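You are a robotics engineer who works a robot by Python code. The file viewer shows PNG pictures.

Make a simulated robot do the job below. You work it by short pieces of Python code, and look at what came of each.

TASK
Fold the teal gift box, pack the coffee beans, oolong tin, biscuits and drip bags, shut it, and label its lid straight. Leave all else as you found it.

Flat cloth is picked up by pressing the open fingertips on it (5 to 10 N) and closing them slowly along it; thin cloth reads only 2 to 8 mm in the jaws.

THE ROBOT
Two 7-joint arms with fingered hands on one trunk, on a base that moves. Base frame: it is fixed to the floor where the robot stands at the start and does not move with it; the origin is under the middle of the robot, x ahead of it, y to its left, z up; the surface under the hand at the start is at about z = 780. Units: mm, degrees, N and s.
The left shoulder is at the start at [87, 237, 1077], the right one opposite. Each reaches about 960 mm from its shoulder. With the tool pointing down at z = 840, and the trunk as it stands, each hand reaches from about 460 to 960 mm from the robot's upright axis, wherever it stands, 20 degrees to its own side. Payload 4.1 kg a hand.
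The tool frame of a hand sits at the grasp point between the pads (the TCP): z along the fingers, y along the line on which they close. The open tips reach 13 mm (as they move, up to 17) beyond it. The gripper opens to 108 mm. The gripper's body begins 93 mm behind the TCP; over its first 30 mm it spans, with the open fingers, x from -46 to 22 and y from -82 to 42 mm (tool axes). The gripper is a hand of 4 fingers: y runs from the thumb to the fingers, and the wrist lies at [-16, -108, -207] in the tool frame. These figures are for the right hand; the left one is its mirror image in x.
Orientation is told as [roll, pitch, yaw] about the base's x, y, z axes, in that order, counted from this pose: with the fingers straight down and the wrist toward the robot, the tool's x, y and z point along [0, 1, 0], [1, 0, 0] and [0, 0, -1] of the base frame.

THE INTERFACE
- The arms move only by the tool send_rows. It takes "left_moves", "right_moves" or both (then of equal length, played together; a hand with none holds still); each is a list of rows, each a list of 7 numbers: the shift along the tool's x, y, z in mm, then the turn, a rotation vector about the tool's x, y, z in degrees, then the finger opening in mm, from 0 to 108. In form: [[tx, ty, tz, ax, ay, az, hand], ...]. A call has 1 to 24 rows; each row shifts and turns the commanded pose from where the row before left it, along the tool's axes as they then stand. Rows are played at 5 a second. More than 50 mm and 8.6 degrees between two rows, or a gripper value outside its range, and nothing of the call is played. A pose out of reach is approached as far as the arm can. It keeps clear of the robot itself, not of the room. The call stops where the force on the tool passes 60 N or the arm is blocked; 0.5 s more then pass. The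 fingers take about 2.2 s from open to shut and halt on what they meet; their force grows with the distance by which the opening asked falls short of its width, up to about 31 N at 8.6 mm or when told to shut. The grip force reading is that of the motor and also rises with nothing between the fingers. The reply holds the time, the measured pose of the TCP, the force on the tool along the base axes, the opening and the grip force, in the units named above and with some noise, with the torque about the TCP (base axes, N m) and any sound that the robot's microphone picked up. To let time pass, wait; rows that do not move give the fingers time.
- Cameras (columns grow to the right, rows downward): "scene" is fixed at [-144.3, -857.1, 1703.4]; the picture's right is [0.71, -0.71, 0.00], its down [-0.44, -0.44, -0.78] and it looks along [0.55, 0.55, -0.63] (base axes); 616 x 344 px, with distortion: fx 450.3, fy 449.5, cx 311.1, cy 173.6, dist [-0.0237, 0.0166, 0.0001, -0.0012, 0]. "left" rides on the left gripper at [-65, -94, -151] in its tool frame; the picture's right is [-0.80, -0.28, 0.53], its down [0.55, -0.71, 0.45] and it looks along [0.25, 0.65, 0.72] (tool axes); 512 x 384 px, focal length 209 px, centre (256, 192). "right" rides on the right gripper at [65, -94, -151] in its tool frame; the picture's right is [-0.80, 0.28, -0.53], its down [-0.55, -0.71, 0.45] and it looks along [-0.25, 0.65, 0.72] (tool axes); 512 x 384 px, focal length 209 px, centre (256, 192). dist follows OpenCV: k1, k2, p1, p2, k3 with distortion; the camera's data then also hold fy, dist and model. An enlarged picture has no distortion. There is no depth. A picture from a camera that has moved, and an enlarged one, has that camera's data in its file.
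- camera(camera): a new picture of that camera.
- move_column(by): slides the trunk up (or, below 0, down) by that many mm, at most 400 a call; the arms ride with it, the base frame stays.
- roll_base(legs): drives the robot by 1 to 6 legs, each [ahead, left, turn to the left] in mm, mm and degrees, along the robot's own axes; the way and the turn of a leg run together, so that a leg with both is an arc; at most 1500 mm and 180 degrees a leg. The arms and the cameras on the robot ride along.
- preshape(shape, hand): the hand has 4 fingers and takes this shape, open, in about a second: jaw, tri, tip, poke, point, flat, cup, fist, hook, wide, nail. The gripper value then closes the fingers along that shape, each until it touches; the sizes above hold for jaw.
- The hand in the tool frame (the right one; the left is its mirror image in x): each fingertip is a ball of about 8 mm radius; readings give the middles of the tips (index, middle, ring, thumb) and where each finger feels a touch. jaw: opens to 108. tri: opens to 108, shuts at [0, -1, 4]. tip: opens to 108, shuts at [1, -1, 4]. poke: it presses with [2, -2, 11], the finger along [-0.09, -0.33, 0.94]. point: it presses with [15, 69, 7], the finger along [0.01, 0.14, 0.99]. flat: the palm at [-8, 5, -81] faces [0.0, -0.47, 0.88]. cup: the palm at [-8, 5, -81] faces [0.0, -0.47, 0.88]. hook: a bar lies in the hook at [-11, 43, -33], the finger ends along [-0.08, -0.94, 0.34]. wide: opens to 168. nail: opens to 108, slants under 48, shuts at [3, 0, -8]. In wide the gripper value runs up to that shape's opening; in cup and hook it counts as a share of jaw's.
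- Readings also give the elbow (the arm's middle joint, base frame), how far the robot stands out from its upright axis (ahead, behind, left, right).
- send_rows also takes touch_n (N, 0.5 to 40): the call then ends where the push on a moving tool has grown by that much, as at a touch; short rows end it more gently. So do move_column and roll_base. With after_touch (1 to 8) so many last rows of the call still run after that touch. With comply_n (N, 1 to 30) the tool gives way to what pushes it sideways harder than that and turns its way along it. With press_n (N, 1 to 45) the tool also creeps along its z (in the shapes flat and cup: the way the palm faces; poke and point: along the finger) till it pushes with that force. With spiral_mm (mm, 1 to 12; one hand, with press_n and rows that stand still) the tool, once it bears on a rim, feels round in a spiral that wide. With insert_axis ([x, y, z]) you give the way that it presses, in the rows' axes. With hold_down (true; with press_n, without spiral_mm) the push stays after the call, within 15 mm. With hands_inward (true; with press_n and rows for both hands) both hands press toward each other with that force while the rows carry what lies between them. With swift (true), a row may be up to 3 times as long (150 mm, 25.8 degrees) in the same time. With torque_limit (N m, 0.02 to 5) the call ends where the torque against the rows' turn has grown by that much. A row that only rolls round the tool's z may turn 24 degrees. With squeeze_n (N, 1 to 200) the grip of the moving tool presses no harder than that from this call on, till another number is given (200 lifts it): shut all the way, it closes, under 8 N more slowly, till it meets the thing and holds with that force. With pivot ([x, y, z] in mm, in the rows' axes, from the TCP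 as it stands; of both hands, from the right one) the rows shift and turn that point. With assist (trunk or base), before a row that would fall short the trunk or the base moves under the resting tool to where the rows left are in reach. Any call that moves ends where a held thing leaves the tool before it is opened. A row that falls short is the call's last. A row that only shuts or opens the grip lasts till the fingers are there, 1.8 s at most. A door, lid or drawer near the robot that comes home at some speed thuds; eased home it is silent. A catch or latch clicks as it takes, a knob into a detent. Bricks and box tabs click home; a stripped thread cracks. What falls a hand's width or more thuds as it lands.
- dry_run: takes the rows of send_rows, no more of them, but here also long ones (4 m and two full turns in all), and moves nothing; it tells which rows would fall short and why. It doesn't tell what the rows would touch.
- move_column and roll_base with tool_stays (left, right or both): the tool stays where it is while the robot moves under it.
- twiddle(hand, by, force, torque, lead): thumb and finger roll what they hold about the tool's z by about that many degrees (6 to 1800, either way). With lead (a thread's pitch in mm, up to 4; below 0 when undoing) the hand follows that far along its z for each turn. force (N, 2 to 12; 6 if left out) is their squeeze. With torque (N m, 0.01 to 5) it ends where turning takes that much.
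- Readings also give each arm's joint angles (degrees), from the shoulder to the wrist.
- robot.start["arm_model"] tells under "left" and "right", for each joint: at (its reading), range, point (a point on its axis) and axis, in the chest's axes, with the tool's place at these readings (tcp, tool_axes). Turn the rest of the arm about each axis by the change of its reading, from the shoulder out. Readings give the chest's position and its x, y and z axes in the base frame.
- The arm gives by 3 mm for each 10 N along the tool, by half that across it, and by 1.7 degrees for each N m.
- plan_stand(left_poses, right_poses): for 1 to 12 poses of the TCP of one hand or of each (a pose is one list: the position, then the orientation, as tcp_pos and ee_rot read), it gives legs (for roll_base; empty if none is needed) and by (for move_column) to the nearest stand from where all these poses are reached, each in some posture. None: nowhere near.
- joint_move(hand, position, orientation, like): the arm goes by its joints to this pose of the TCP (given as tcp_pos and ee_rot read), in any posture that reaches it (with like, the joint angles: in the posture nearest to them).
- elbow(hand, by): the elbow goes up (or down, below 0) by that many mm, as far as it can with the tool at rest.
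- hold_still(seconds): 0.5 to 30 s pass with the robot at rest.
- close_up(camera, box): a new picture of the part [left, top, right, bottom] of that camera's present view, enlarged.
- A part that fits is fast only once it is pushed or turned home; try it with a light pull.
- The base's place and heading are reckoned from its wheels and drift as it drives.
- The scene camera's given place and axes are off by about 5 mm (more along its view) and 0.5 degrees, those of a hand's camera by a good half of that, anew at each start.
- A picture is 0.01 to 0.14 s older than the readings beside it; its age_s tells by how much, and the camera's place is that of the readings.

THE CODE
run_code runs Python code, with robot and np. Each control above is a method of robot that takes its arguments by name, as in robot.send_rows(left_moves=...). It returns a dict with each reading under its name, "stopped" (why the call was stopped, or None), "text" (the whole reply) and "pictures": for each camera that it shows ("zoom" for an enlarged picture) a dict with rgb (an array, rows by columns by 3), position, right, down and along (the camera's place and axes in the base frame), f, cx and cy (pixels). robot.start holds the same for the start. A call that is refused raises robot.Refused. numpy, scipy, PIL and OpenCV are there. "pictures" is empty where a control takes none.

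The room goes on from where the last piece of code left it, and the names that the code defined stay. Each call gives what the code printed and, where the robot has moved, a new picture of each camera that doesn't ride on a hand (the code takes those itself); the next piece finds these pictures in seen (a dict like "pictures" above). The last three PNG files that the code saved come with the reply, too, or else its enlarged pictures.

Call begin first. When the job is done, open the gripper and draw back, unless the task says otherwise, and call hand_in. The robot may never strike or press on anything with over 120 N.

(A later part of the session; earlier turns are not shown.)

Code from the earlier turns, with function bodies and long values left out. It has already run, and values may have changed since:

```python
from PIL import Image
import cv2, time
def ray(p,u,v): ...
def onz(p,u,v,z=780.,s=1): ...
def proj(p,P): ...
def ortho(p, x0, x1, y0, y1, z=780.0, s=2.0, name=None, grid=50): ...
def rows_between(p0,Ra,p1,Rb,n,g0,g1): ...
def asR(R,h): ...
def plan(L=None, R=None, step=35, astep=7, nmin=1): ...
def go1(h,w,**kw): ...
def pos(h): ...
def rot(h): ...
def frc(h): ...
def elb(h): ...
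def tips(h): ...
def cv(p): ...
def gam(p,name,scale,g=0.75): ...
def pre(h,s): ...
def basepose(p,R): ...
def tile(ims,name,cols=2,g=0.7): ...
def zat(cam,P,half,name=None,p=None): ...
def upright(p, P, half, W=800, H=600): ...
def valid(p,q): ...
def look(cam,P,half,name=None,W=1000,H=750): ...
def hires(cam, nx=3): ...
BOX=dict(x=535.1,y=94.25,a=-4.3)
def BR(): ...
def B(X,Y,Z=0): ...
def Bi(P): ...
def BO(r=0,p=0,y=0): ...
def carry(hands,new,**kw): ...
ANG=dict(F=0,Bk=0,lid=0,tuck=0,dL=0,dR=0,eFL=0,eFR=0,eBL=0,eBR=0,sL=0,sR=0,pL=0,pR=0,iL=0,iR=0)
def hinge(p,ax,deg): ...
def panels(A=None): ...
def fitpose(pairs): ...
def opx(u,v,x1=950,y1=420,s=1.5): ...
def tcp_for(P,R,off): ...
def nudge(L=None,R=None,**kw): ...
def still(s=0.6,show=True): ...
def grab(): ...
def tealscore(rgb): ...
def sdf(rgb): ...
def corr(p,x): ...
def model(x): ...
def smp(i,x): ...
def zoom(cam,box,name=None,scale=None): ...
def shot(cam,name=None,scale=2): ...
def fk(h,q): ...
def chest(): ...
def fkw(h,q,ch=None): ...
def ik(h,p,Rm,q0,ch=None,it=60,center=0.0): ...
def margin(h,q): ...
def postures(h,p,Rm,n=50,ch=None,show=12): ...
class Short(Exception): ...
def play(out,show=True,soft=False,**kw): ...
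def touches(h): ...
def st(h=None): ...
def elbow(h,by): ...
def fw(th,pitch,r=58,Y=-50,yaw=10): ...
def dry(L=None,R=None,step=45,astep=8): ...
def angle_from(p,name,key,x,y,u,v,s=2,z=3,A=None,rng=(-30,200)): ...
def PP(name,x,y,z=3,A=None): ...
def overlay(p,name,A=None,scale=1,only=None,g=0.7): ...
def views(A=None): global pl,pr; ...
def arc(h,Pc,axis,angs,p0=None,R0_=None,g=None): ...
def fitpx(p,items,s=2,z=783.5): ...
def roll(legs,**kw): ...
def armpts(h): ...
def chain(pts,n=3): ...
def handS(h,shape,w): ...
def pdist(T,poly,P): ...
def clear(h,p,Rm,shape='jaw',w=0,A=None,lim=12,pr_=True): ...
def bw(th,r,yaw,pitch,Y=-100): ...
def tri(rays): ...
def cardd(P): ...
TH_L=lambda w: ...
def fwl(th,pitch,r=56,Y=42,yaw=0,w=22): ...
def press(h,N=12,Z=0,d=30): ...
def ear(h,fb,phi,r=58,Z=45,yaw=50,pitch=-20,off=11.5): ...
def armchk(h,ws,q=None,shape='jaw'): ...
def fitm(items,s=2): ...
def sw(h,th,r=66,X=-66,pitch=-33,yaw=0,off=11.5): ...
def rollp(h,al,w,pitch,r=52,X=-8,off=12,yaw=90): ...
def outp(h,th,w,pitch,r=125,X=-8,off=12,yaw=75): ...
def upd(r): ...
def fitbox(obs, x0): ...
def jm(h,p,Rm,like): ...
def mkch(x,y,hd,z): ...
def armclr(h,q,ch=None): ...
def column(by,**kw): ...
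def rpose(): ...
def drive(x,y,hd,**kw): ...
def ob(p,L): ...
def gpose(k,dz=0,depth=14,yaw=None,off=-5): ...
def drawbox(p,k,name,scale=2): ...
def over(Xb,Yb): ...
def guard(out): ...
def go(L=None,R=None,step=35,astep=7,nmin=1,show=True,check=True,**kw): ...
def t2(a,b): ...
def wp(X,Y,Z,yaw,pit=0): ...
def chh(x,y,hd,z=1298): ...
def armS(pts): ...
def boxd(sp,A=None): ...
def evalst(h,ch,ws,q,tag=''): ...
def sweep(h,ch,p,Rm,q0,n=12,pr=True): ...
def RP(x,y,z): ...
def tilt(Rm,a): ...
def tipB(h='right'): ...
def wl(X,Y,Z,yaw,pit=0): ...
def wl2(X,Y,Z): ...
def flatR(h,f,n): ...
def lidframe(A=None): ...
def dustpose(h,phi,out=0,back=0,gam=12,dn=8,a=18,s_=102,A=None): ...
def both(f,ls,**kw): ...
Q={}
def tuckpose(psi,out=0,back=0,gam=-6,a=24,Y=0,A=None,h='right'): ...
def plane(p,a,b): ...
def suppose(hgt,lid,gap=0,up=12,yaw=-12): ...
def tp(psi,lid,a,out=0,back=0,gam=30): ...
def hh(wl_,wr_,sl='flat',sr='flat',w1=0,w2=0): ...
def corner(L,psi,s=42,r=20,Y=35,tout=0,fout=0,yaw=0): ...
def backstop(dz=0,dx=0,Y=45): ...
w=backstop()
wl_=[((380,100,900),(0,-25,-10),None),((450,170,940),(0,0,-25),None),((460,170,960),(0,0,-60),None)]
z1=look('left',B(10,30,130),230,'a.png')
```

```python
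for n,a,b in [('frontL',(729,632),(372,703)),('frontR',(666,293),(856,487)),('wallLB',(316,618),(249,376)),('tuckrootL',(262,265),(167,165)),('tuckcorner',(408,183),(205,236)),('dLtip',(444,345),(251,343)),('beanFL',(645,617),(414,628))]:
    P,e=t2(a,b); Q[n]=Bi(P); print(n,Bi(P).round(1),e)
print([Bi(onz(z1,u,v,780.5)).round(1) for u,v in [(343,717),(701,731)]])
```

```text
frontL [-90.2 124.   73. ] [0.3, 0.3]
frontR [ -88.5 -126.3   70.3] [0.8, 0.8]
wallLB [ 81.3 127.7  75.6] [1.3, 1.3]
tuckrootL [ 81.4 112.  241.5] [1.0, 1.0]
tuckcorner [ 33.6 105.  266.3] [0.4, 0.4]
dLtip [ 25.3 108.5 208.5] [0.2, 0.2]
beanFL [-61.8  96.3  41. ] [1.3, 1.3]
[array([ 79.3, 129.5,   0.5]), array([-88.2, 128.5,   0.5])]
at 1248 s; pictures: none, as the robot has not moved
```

```python
BOX.update(x=507.3,y=-14.2,a=3.1); ANG.update(lid=0.5,tuck=64,dL=95)
def thumbpose(L,psi,th,w,s=42,Y=35,tout=0):
    o,e,y,u=lidframe({'lid':L}); C=o+161*e+y*Y; ps=np.radians(psi)
    t=np.cos(ps)*e-np.sin(ps)*u; n=np.sin(ps)*e+np.cos(ps)*u; T=C+s*t+(9.5+tout)*n
    Rm=BO(0,-th,0); return (T-Rm@[-3,-(w/2+8.5),3.5],Rm,w)
ws=[thumbpose(0,64,-20,60,tout=30),thumbpose(0,64,-20,60),thumbpose(10,75,-18,52),corner(20,86,fout=2),corner(30,94,fout=2)]
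armchk('right',ws)
go(R=ws[:1],show=False); still(0.5,False)
go(R=ws[1:],step=6,astep=3)
views({**ANG,'lid':30,'tuck':92})
```

```text
q [ 83  23 -69  83  69 -87  71] e0.000 mg 28 card 376 tbl 414 lwall 527 bwall 356 elb [ 402. -280. 1266.]
   q [ 80  24 -70  86  66 -86  74] e0.000 mg 29 card 368 tbl 390 lwall 528 bwall 370 elb [ 400. -288. 1250.]
   q [ 78  27 -72  97  62 -87  82] e0.000 mg 28 card 360 tbl 376 lwall 530 bwall 411 elb [ 395. -311. 1237.]
   q [ 74  28 -75 107  53 -88  90] e0.000 mg 27 card 353 tbl 354 lwall 533 bwall 448 elb [ 389. -328. 1218.]
   q [ 71  29 -83 118  31 -92 101] e0.000 mg 23 card 346 tbl 321 lwall 536 bwall 481 elb [ 380. -340. 1192.]
R p [501.4  23.8 988.5] rpy [-0.  -2.8  3. ] F [ 0.6 -1.5  3. ] w 43.8 gf 0.0 j [ 71  29 -82 119  32 -93 101] elb [ 382. -343. 1192.] T  [-, -, -, [-1.7, -29.2, 10.9]]
at 1256 s; pictures: scene, a.png, b.png
```

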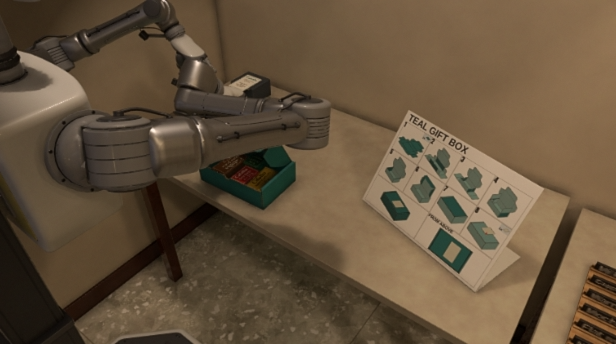

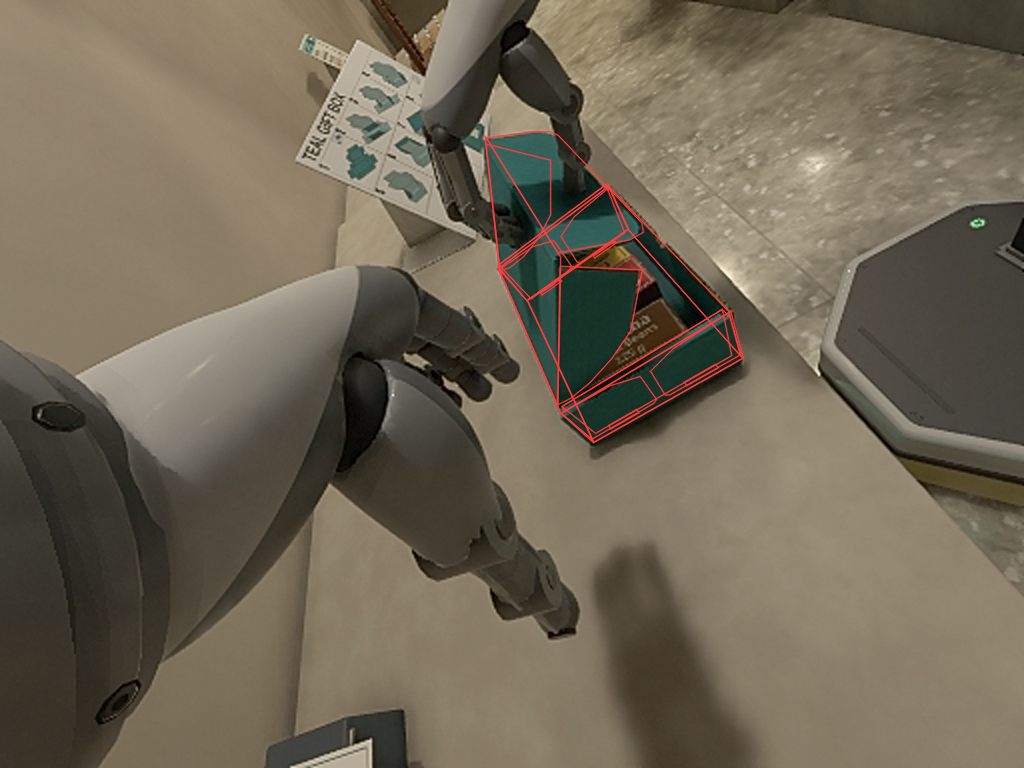

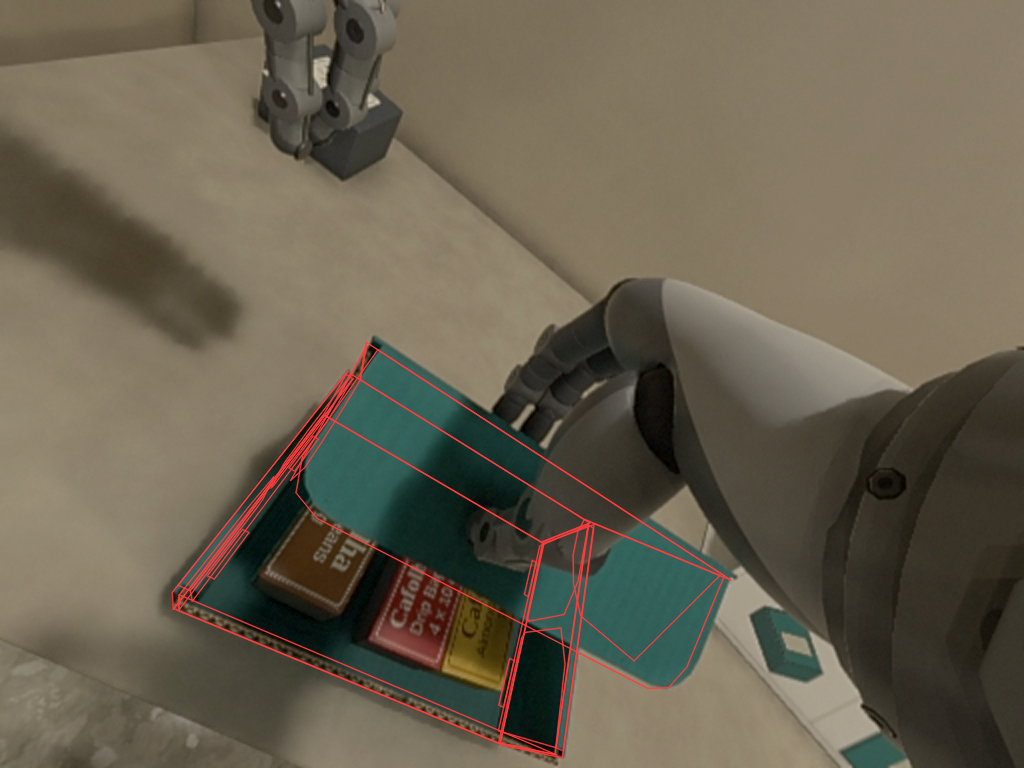

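```python
b0=backstop(dz=110,dx=25)
ws=[((640,200,1000),b0[1],100),b0,backstop(dx=14)]
armchk('left',ws); print([hh(w,(pos('right'),rot('right')),'jaw','jaw',100,44) for w in ws])
go(L=ws,step=25)
r=go(L=[backstop(dx=0)],step=3,touch_n=1.5); print(Bi(np.array(tips('left'))).round(1))
z1=look('left',B(60,60,90),130,'a.png')
```

```text
q [ 63  37 -35  56  99 -94 -50] e0.000 mg 21 card 536 tbl 326 lwall 206 bwall 291 elb [ 358.  362. 1183.]
   q [ 62  24 -41  59  92 -82 -41] e0.000 mg 33 card 368 tbl 265 lwall 285 bwall 302 elb [ 368.  283. 1142.]
   q [ 58  18 -43  46  90 -76 -53] e0.000 mg 39 card 348 tbl 155 lwall 319 bwall 313 elb [ 356.  249. 1105.]
[np.float64(128.0), np.float64(79.0), np.float64(81.0)]
L p [618.2  35.7 830.1] rpy [-17.   -0.3 -81.6] F [-0.4 -0.7  0.1] w 101.3 gf 0.1 j [ 57  18 -41  49  89 -77 -51] elb [ 355.  255. 1100.] T -
L p [605.   35.9 830.3] rpy [-17.1   0.1 -81.1] F [ 0.3 -0.3 -0.6] w 101.3 gf 0.0 j [ 54  20 -42  56  88 -76 -47] elb [ 343.  274. 1090.] T -
[[ 96.7 -13.7  48.7]
 [114.3 -12.   44.1]
 [132.3 -10.1  41.5]
 [100.4 103.6  45.5]]
at 1261 s; pictures: scene, a.png
```

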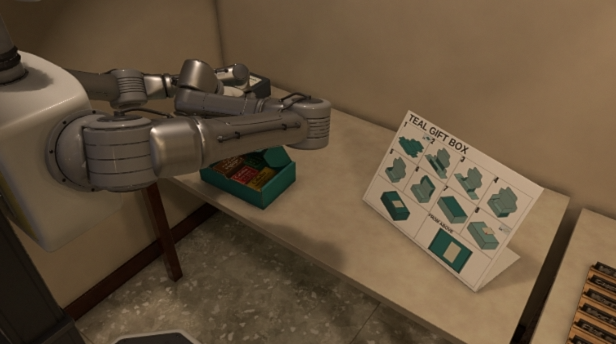

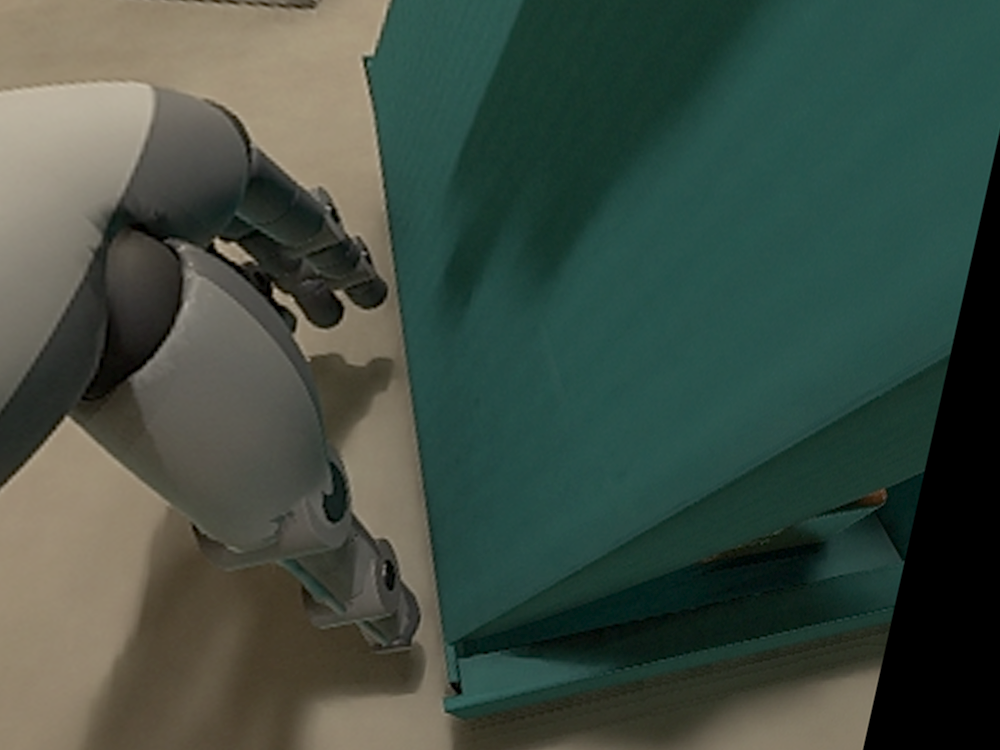

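```python
Rm=tilt(BO(0,0,-82.5),17); pb=tcp_for(B(89.5,-13,48),Rm,[-9,57.5,4.])
go(L=[(pb,Rm,100)],step=2); print(Bi(np.array(tips('left'))).round(1))
go(R=[corner(40,100,fout=1),corner(50,105,fout=1),corner(60,108,fout=1)],step=6,astep=3); st('left')
z1=look('left',B(-20,70,110),130,'a.png')
pr=shot('right'); overlay(pr,'b.png',{**ANG,'lid':60,'tuck':106},2)
```

```text
L p [597.8  35.4 830.3] rpy [-16.6  -0.1 -79.9] F [2.7 1.  0. ] w 99.3 gf 0.1 j [ 52  23 -43  62  87 -74 -43] elb [ 336.  288. 1080.] T  [[-15.0, 57.2, 6.3], -, -, [-0.2, -59.8, 5.1]]
[[ 90.9 -14.5  48.6]
 [108.3 -11.8  44.4]
 [126.3  -9.5  41.9]
 [ 91.9 103.5  45.4]]
R p [452.7  21.1 923.1] rpy [  0.  -42.8   3. ] F [-3.1 -0.4  3. ] w 38.6 gf 0.0 j [  61   20 -111  112  -24 -109  118] elb [ 344. -310. 1090.] T  [-, -, -, [-2.8, -23.7, 8.7]]
L p [597.7  35.6 830.5] rpy [-16.5  -0.1 -79.8] F [ 3.7  2.2 -0.4] w 99.8 gf 6.9 j [ 52  23 -43  62  88 -74 -43] elb [ 336.  288. 1080.] T  [[-13.3, 51.0, 8.0], -, -, [-1.3, -50.9, 6.0]]
at 1266 s; pictures: scene, a.png, b.png
```

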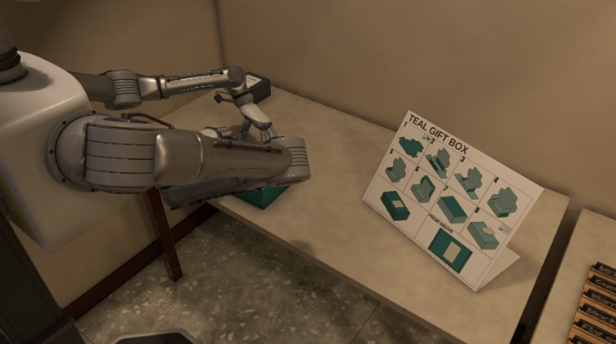

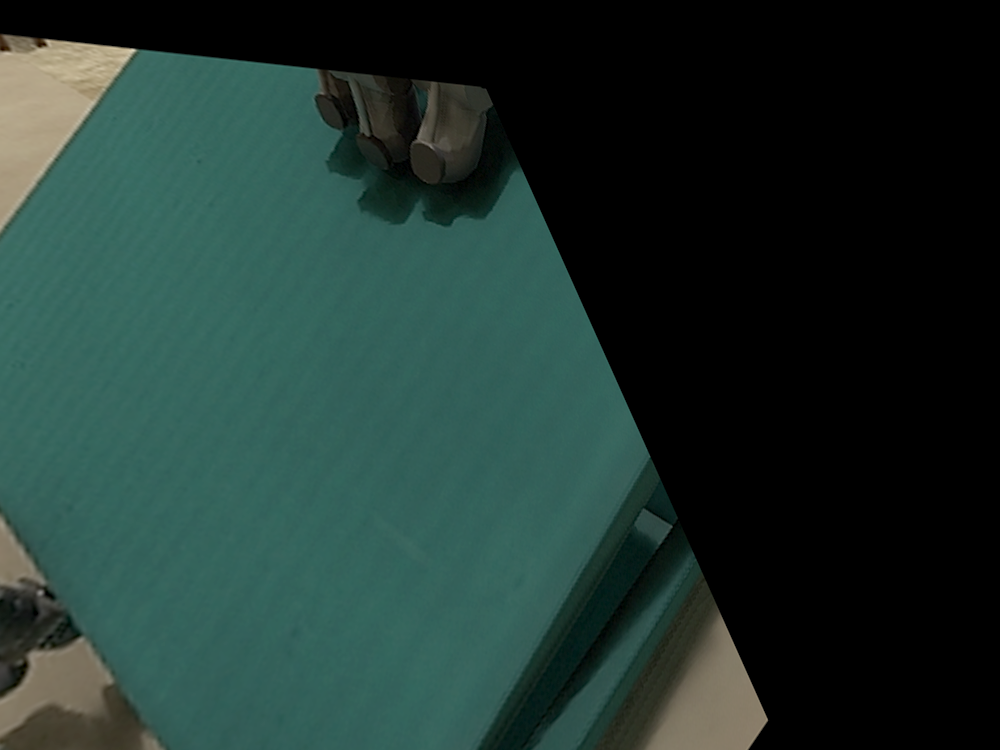

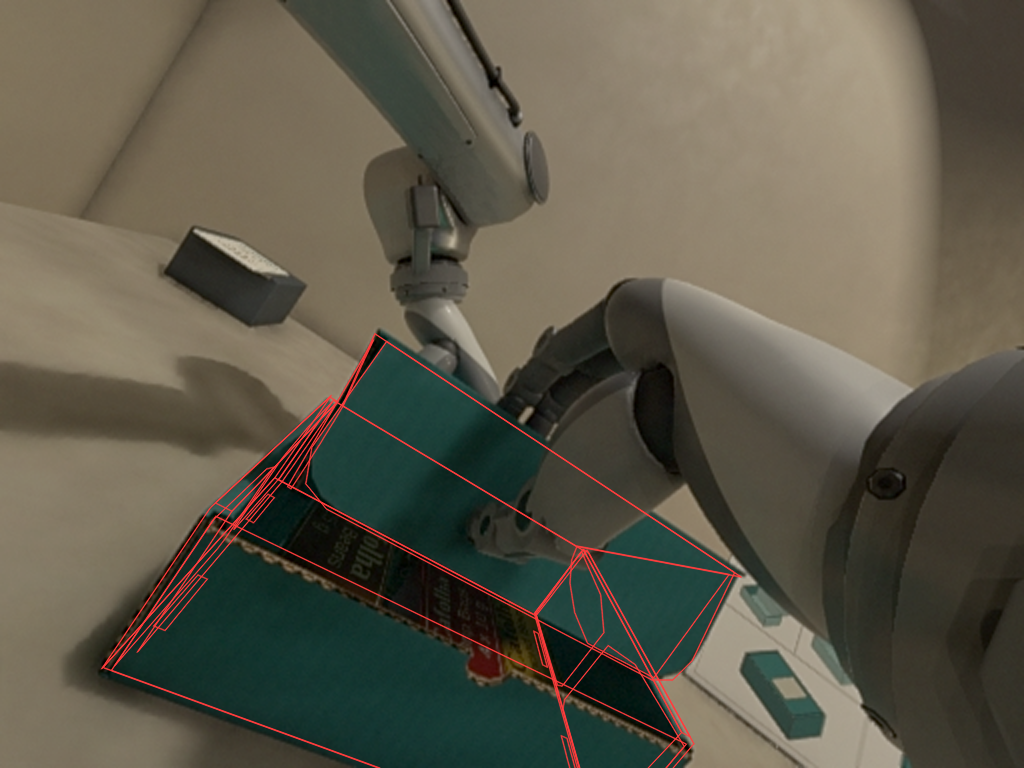

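```python
r=go(R=[corner(65,108,fout=0),corner(70,106,s=40,fout=0)],step=4,astep=2,touch_n=5); st('left')
pr=shot('right'); overlay(pr,'b.png',{**ANG,'lid':70,'tuck':105},2)
z2=look('right',B(-70,60,90),110,'a.png')
```

```text
R p [443.9  20.6 899.7] rpy [ -0.2 -49.5   3.4] F [-1.1 -1.3  1. ] w 37.6 gf 5.5 j [  47   19 -105  103  -42 -104  111] elb [ 291. -325. 1025.] T  [[8.5, 20.0, 6.5], [-9.8, 20.2, 6.8], [-26.4, 17.8, 2.6], [-1.9, -21.8, 8.3]]
L p [597.6  35.7 830.5] rpy [-16.7  -0.2 -79.7] F [4.2 0.9 0.5] w 100.3 gf 4.9 j [ 52  23 -43  62  88 -74 -43] elb [ 335.  288. 1078.] T  [[-14.3, 54.8, 8.0], -, -, [-1.6, -51.7, 5.8]]
at 1268 s; pictures: scene, b.png, a.png
```

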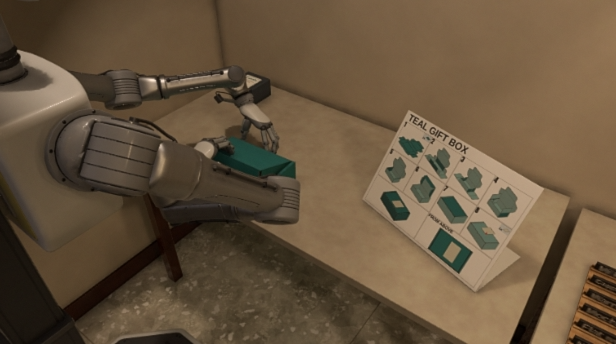

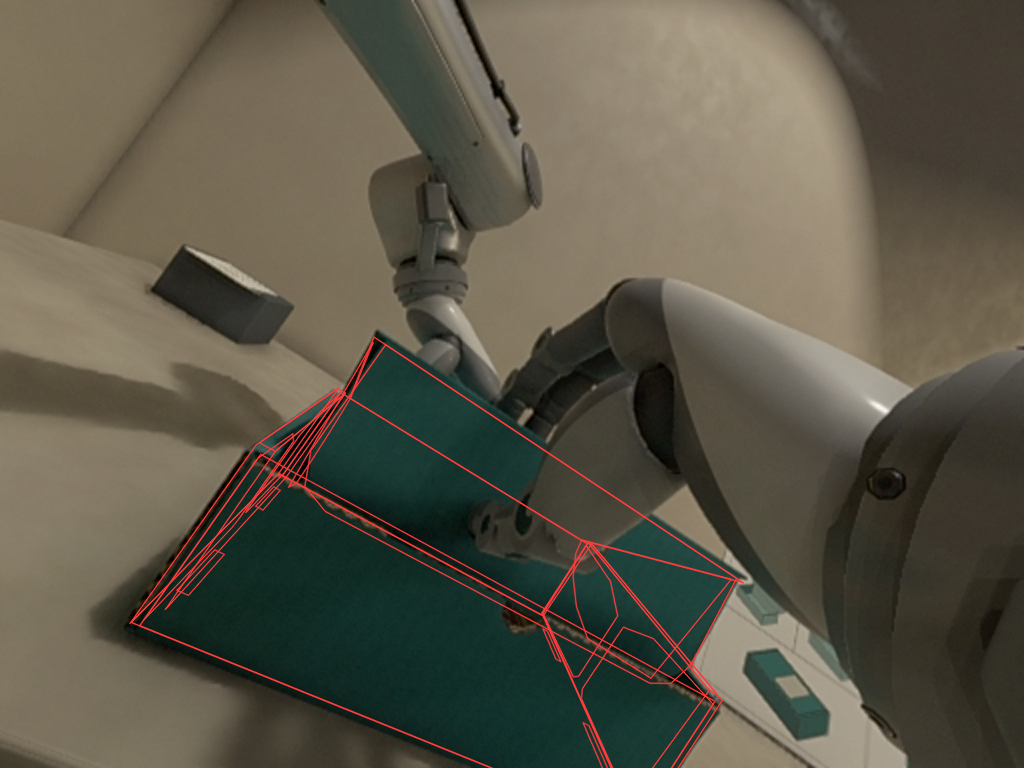

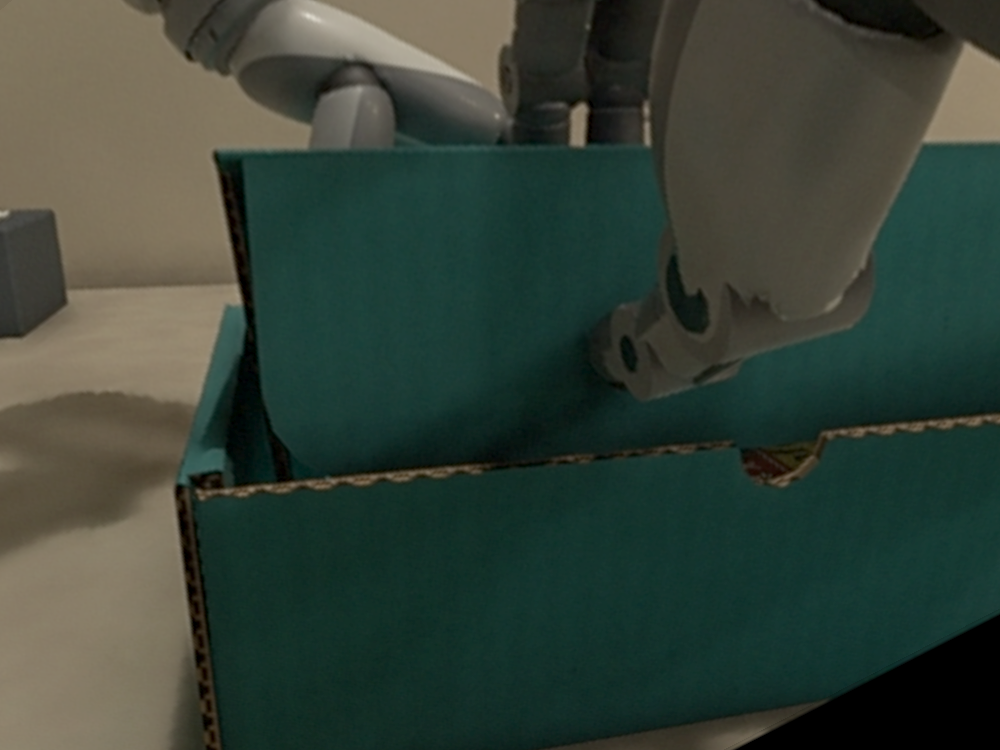

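```python
def fingerpose(L,th,w,r=20,Y=35,fout=0):
    o,e,y,u=lidframe({'lid':L}); Fc=o+(159-r)*e+y*Y+(9.5+fout)*u
    Rm=BO(0,-th,0); return (Fc-Rm@[-3,(w/2+8.5),3.5],Rm,w)
go(R=[corner(72.5,104,s=38,fout=0)],step=3,show=False)
r=go(R=[fingerpose(73,42,46),fingerpose(74,33,58),fingerpose(76,28,64)],step=5,astep=3)
r=go(R=[fingerpose(82,28,64),fingerpose(87,28,64)],step=3,touch_n=7); st('left')
z2=look('right',B(-70,40,80),130,'b.png')
z1=look('left',B(20,50,80),150,'a.png')
```

```text
R p [423.   19.7 890.1] rpy [ -0.2 -28.2   3.1] F [ 0.5 -0.1  0.9] w 64.6 gf 0.0 j [  42   21  -92  114  -26 -100   97] elb [ 267. -339. 1001.] T  [-, [-9.8, 35.9, 9.0], -, -]
R p [413.5  17.7 860.9] rpy [  0.2 -28.1   2.9] F [ 0.  -0.5  1.9] w 64.4 gf 0.1 j [ 40  21 -95 112 -28 -98 100] elb [ 256. -342.  993.] T  [-, [-10.4, 37.8, 12.9], -, -]
L p [596.3  36.5 828.6] rpy [-16.7  -0.2 -79.7] F [ 0.6 -1.1 -0.1] w 100.8 gf 2.8 j [ 52  23 -43  62  88 -74 -43] elb [ 335.  288. 1077.] T  [[-14.2, 50.9, 8.2], -, -, [-1.3, -49.9, 7.3]]
at 1275 s; pictures: scene, b.png, a.png
```

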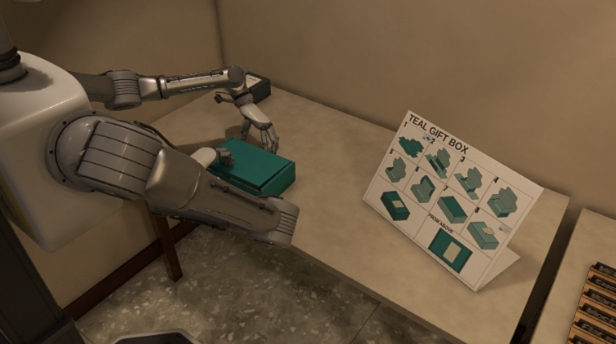

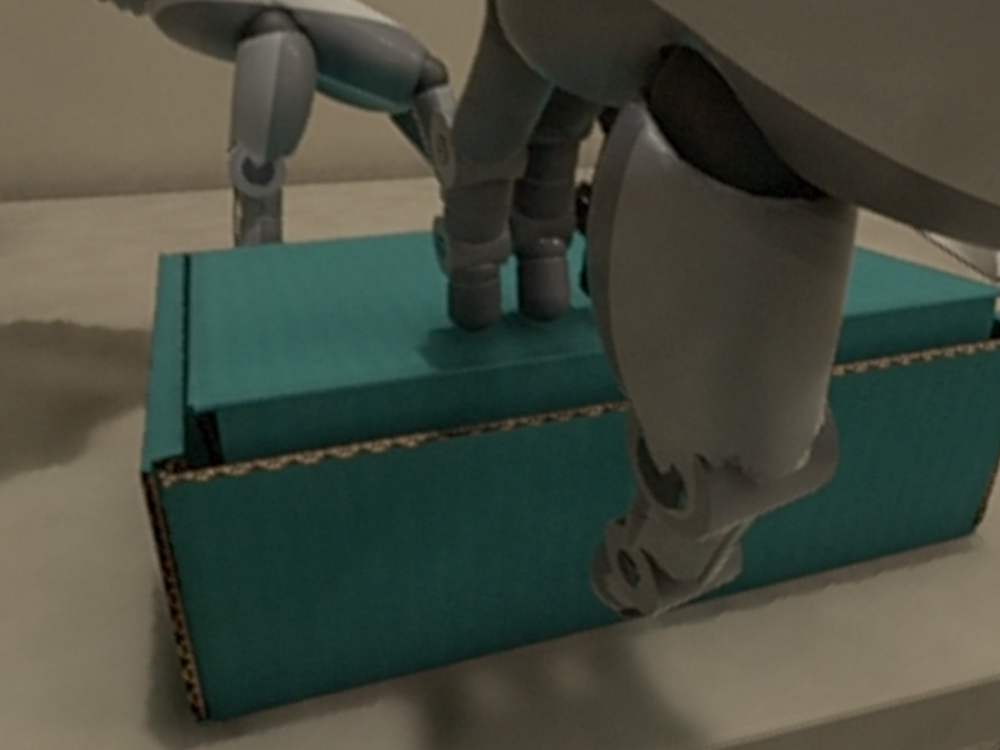

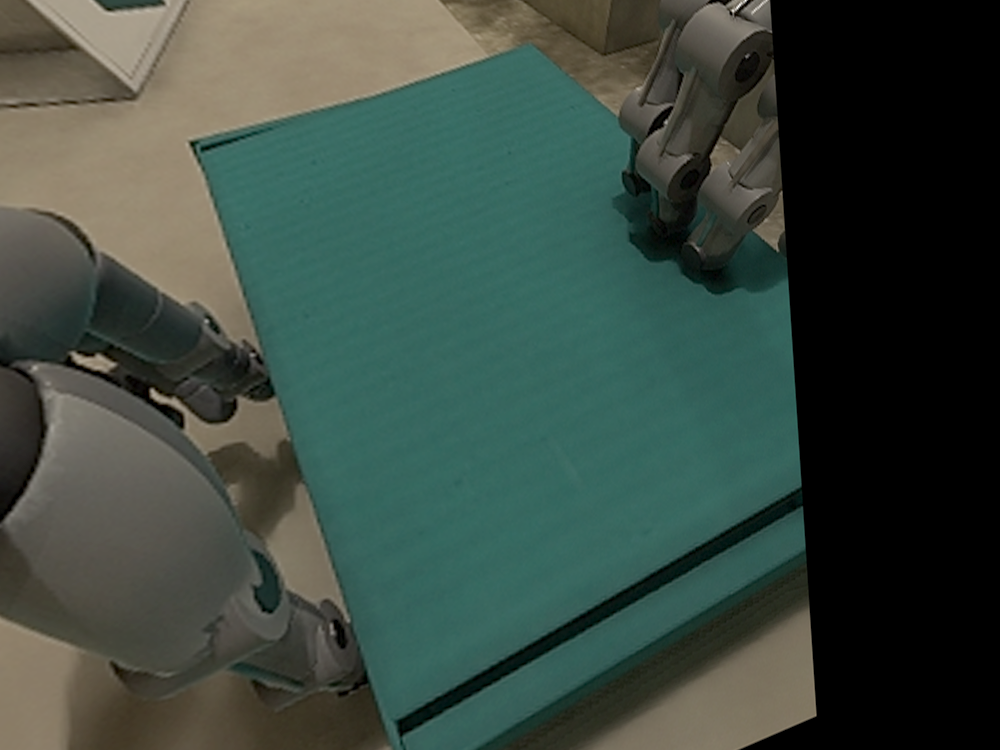

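```python
p=pos('right').copy(); Rm=rot('right').copy()
r=go(R=[(p+[0,0,-26],Rm,64)],step=2,touch_n=7); print(Bi(np.array(tips('right'))).round(1)); still(0.5)
z2=look('right',B(-70,40,80),130,'b.png')
z1=look('left',B(20,50,80),150,'a.png')
```

```text
R p [413.9  17.9 846.4] rpy [  0.2 -28.2   2.8] F [ 0.2 -1.3  3.4] w 64.6 gf 0.1 j [ 39  20 -95 109 -29 -96 101] elb [ 250. -345.  989.] T  [-, [-10.4, 39.4, 12.3], -, -]
  STOPPED: stopped in row 11 (right hand): the force on the tool changed by as mu
[[ -55.3   44.8   81.9]
 [ -54.3   26.9   81.7]
 [ -56.9    8.9   85.5]
 [-125.2   32.8   44.9]]
L p [596.2  36.5 828.7] rpy [-16.7  -0.2 -79.7] F [ 0.4  0.2 -0.5] w 99.4 gf 3.5 j [ 52  23 -43  62  88 -74 -43] elb [ 335.  288. 1077.] T  [[-14.8, 54.7, 7.4], -, -, [-0.4, -53.1, 6.3]]
R p [413.9  18.  846.4] rpy [  0.2 -28.2   2.8] F [-0.8 -1.2  5. ] w 64.8 gf 0.0 j [ 39  20 -95 109 -29 -96 101] elb [ 250. -345.  989.] T  [-, [-9.8, 39.3, 12.3], -, -]
at 1278 s; pictures: scene, b.png, a.png
```

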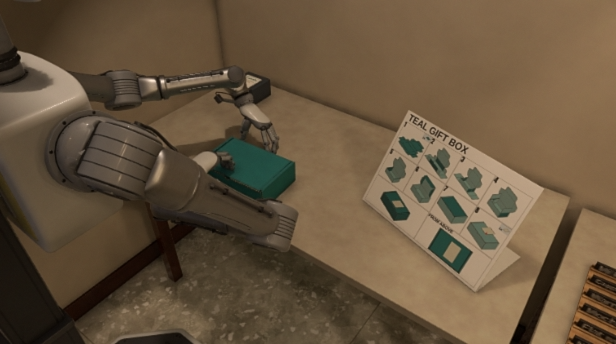

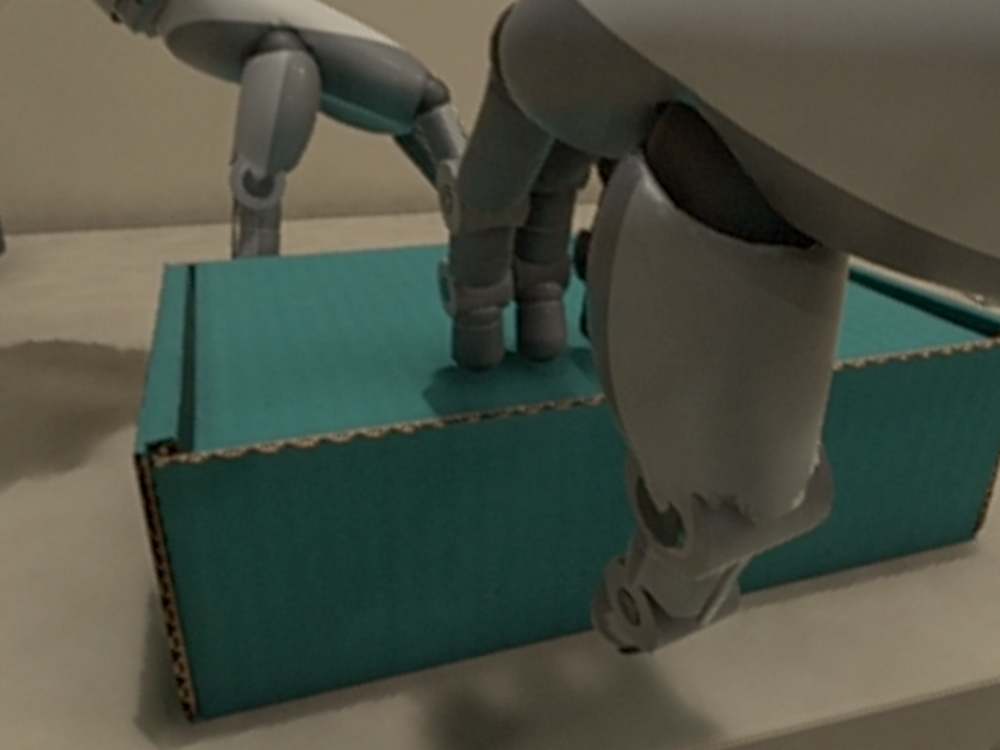

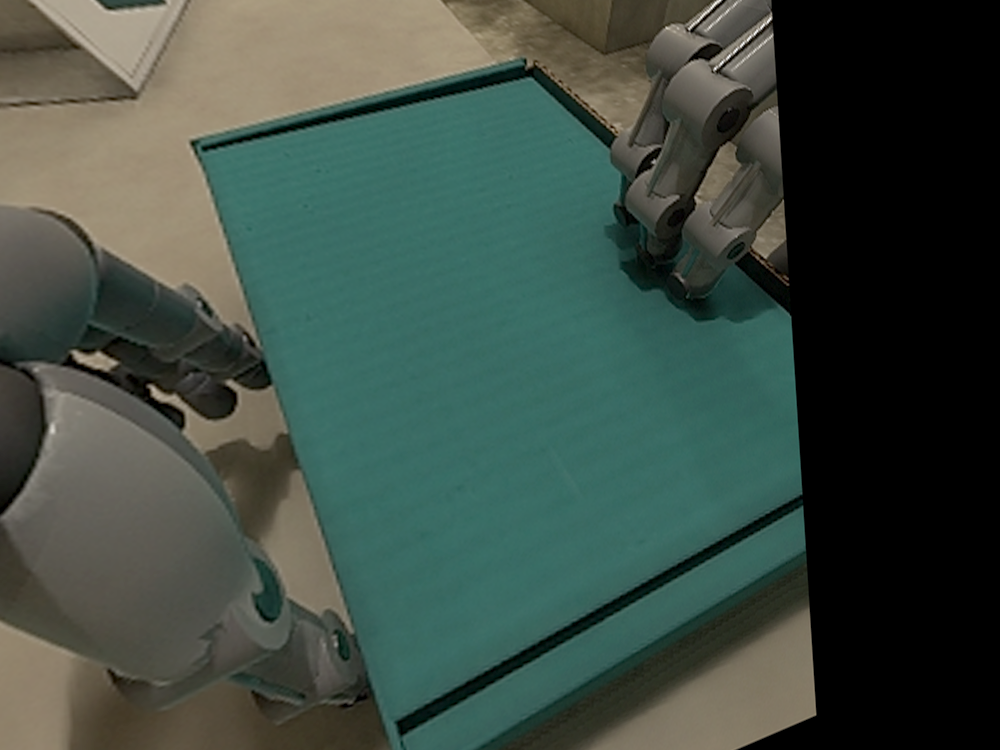

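```python
still(25)
go(L=[(pb+BR()@[15,0,0],rot('left'),100)],show=False)
go(R=[(pos('right')+[0,0,12],rot('right'),64)],step=3,show=False)
go(R=[(pos('right')+[-15,0,60],rot('right'),64)],L=[(pos('left')+[10,20,110],rot('left'),100)],show=False)
go(L=[((560,240,1000),(0,0,-85),40)],R=[((440,-30,950),(0,-25,3),30)])
still(3,False)
z1=look('left',B(0,0,70),170,'a.png')
z2=look('right',B(0,20,70),170,'b.png')
```

```text
L p [596.2  36.7 828.7] rpy [-16.7  -0.2 -79.7] F [ 0.9 -0.  -0.9] w 99.2 gf 0.4 j [ 52  23 -43  62  88 -74 -43] elb [ 335.  288. 1077.] T -
R p [413.5  17.7 847.2] rpy [  0.2 -28.2   2.9] F [ 0.2 -0.2  3.3] w 64.7 gf 0.1 j [ 39  20 -95 109 -29 -96 101] elb [ 250. -345.  989.] T  [-, [-10.6, 38.9, 12.6], -, -]
L p [ 558.6  240.3 1001.7] rpy [ -0.1   0.1 -85.1] F [-0.8  0.3  0.5] w 41.5 gf 0.0 j [ 43  54 -28  99  95 -82 -44] elb [ 251.  482. 1145.] T -
R p [439.6 -29.1 950. ] rpy [ -0.2 -24.9   2.9] F [-0.9  0.   0.6] w 28.3 gf 0.0 j [  44   28  -84  126  -18 -102   91] elb [ 279. -384. 1030.] T -
at 1312 s; pictures: scene, a.png, b.png
```

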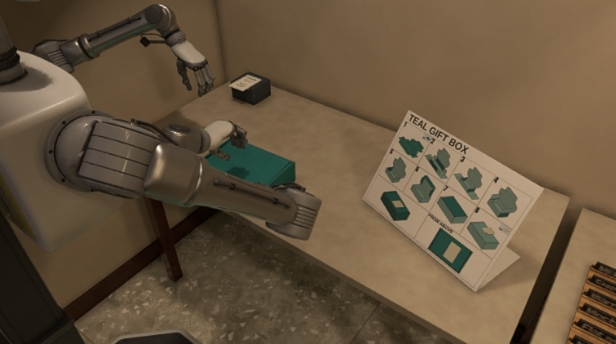

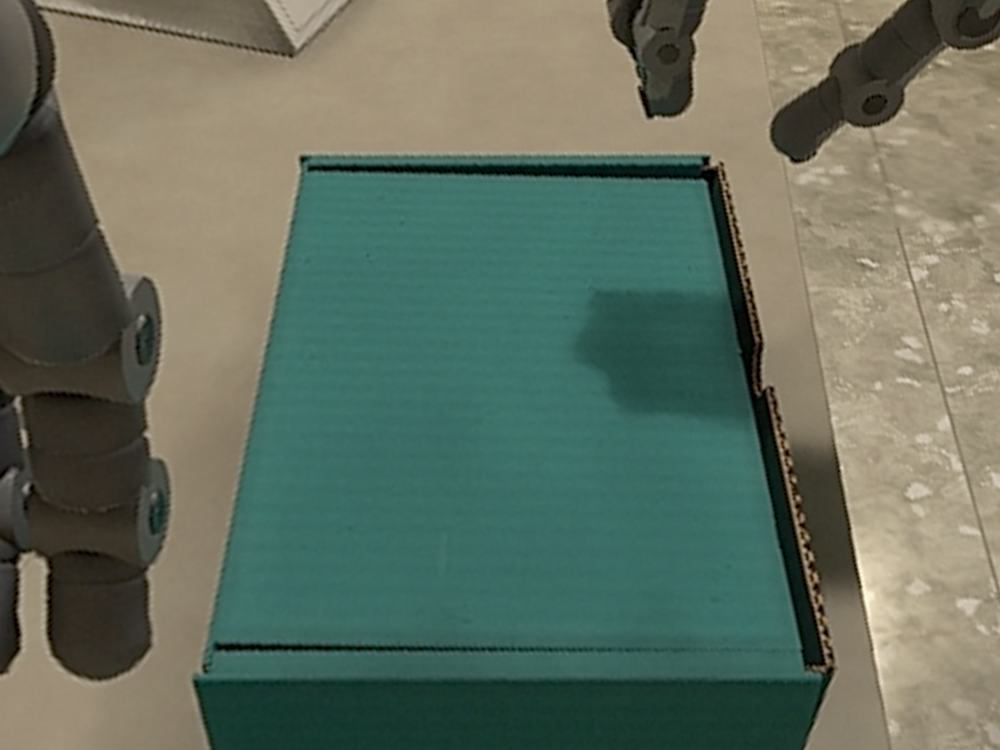

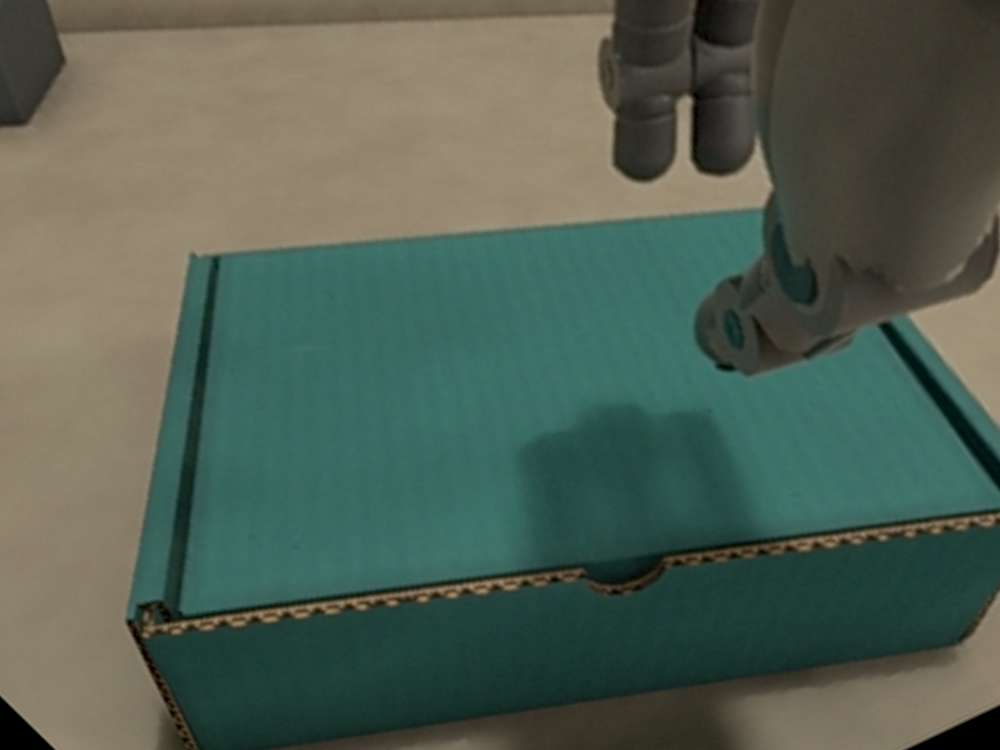

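```python
zc=zoom('scene',[400,200,510,295],'a.png')
print(zc['rgb'].shape)
z1=look('left',[900,350,840],120,'b.png')
```

```text
(346, 616, 3)
at 1312 s; pictures: a.png, b.png
```

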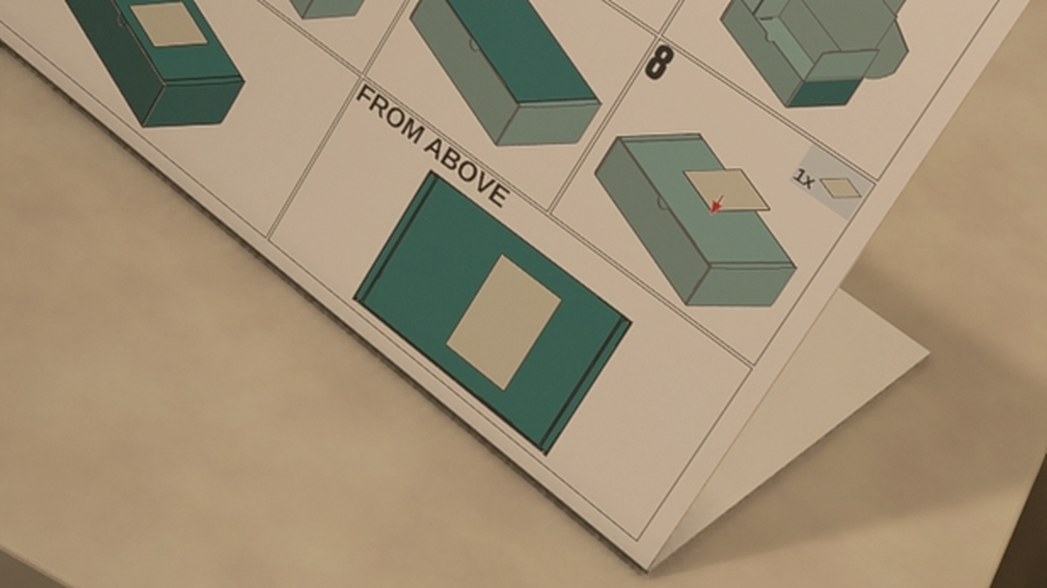

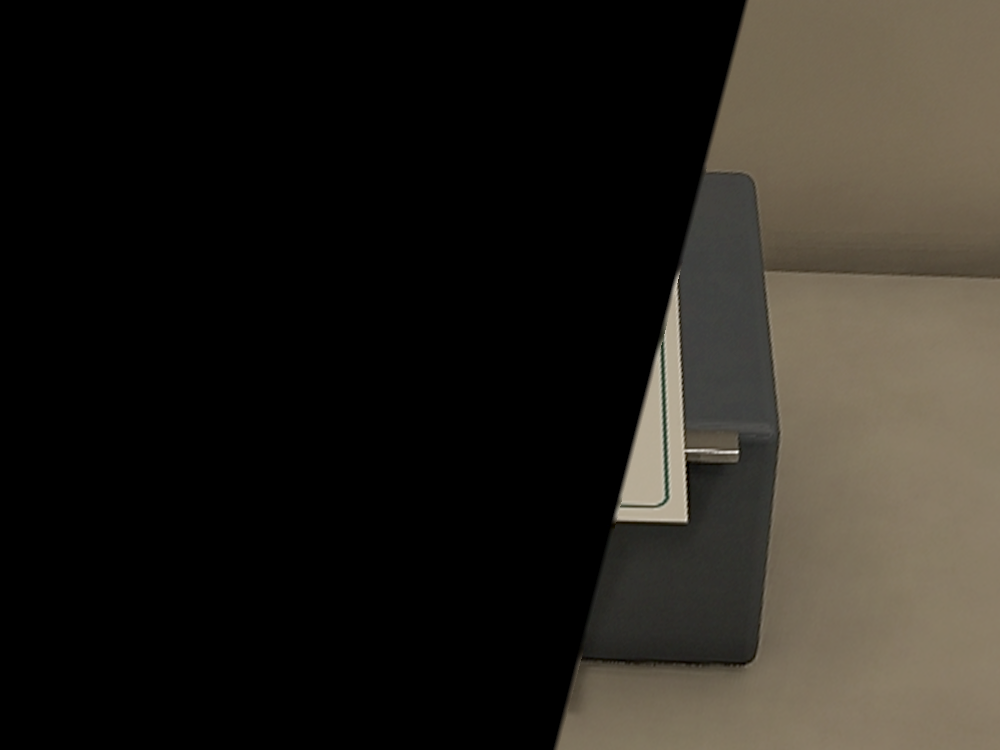

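```python
src=np.float32([[431,171],[632,323],[546,455],[353,298]])   # back-left, back-right, front-right, front-left
dst=np.float32([[84,127],[84,-127],[-84,-127],[-84,127]])
Hm=cv2.getPerspectiveTransform(src,dst)
lab=cv2.perspectiveTransform(np.float32([[[502,254],[562,300],[505,390],[446,343]]]),Hm)[0]; print(lab.round(1),lab.mean(0))
Hs=cv2.getPerspectiveTransform(src,np.float32([[119,100],[881,100],[881,604],[119,604]]))
im=np.array(Image.open('a.png')); Image.fromarray(cv2.warpPerspective(im,Hs,(1000,700),flags=cv2.INTER_CUBIC)).save('c.png')
ws=[((660,260,1000),(0,-10,-20),40),((760,290,980),(0,-15,0),40)]
armchk('left',ws)
go(L=ws)
z1=look('left',[900,350,840],130,'b.png')
```

```text
[[ 58.5  17.8]
 [ 58.4 -57.9]
 [-56.9 -58.4]
 [-57.3  17.8]] [  0.7  -20.15]
   q [ 36  48 -29 102  44 -62  23] e0.000 mg 42 card 616 tbl 271 lwall 104 bwall 326 elb [ 235.  464. 1088.]
   q [ 42  37 -30  80  23 -57  36] e0.000 mg 58 card 614 tbl 231 lwall 172 bwall 233 elb [ 283.  396. 1074.]
L p [762.  290.9 981.4] rpy [ -0.  -15.2   0.1] F [0.4 0.1 0. ] w 41.5 gf 0.1 j [ 42  35 -27  81  22 -59  34] elb [ 279.  388. 1065.] T -
at 1316 s; pictures: scene, c.png, b.png
```

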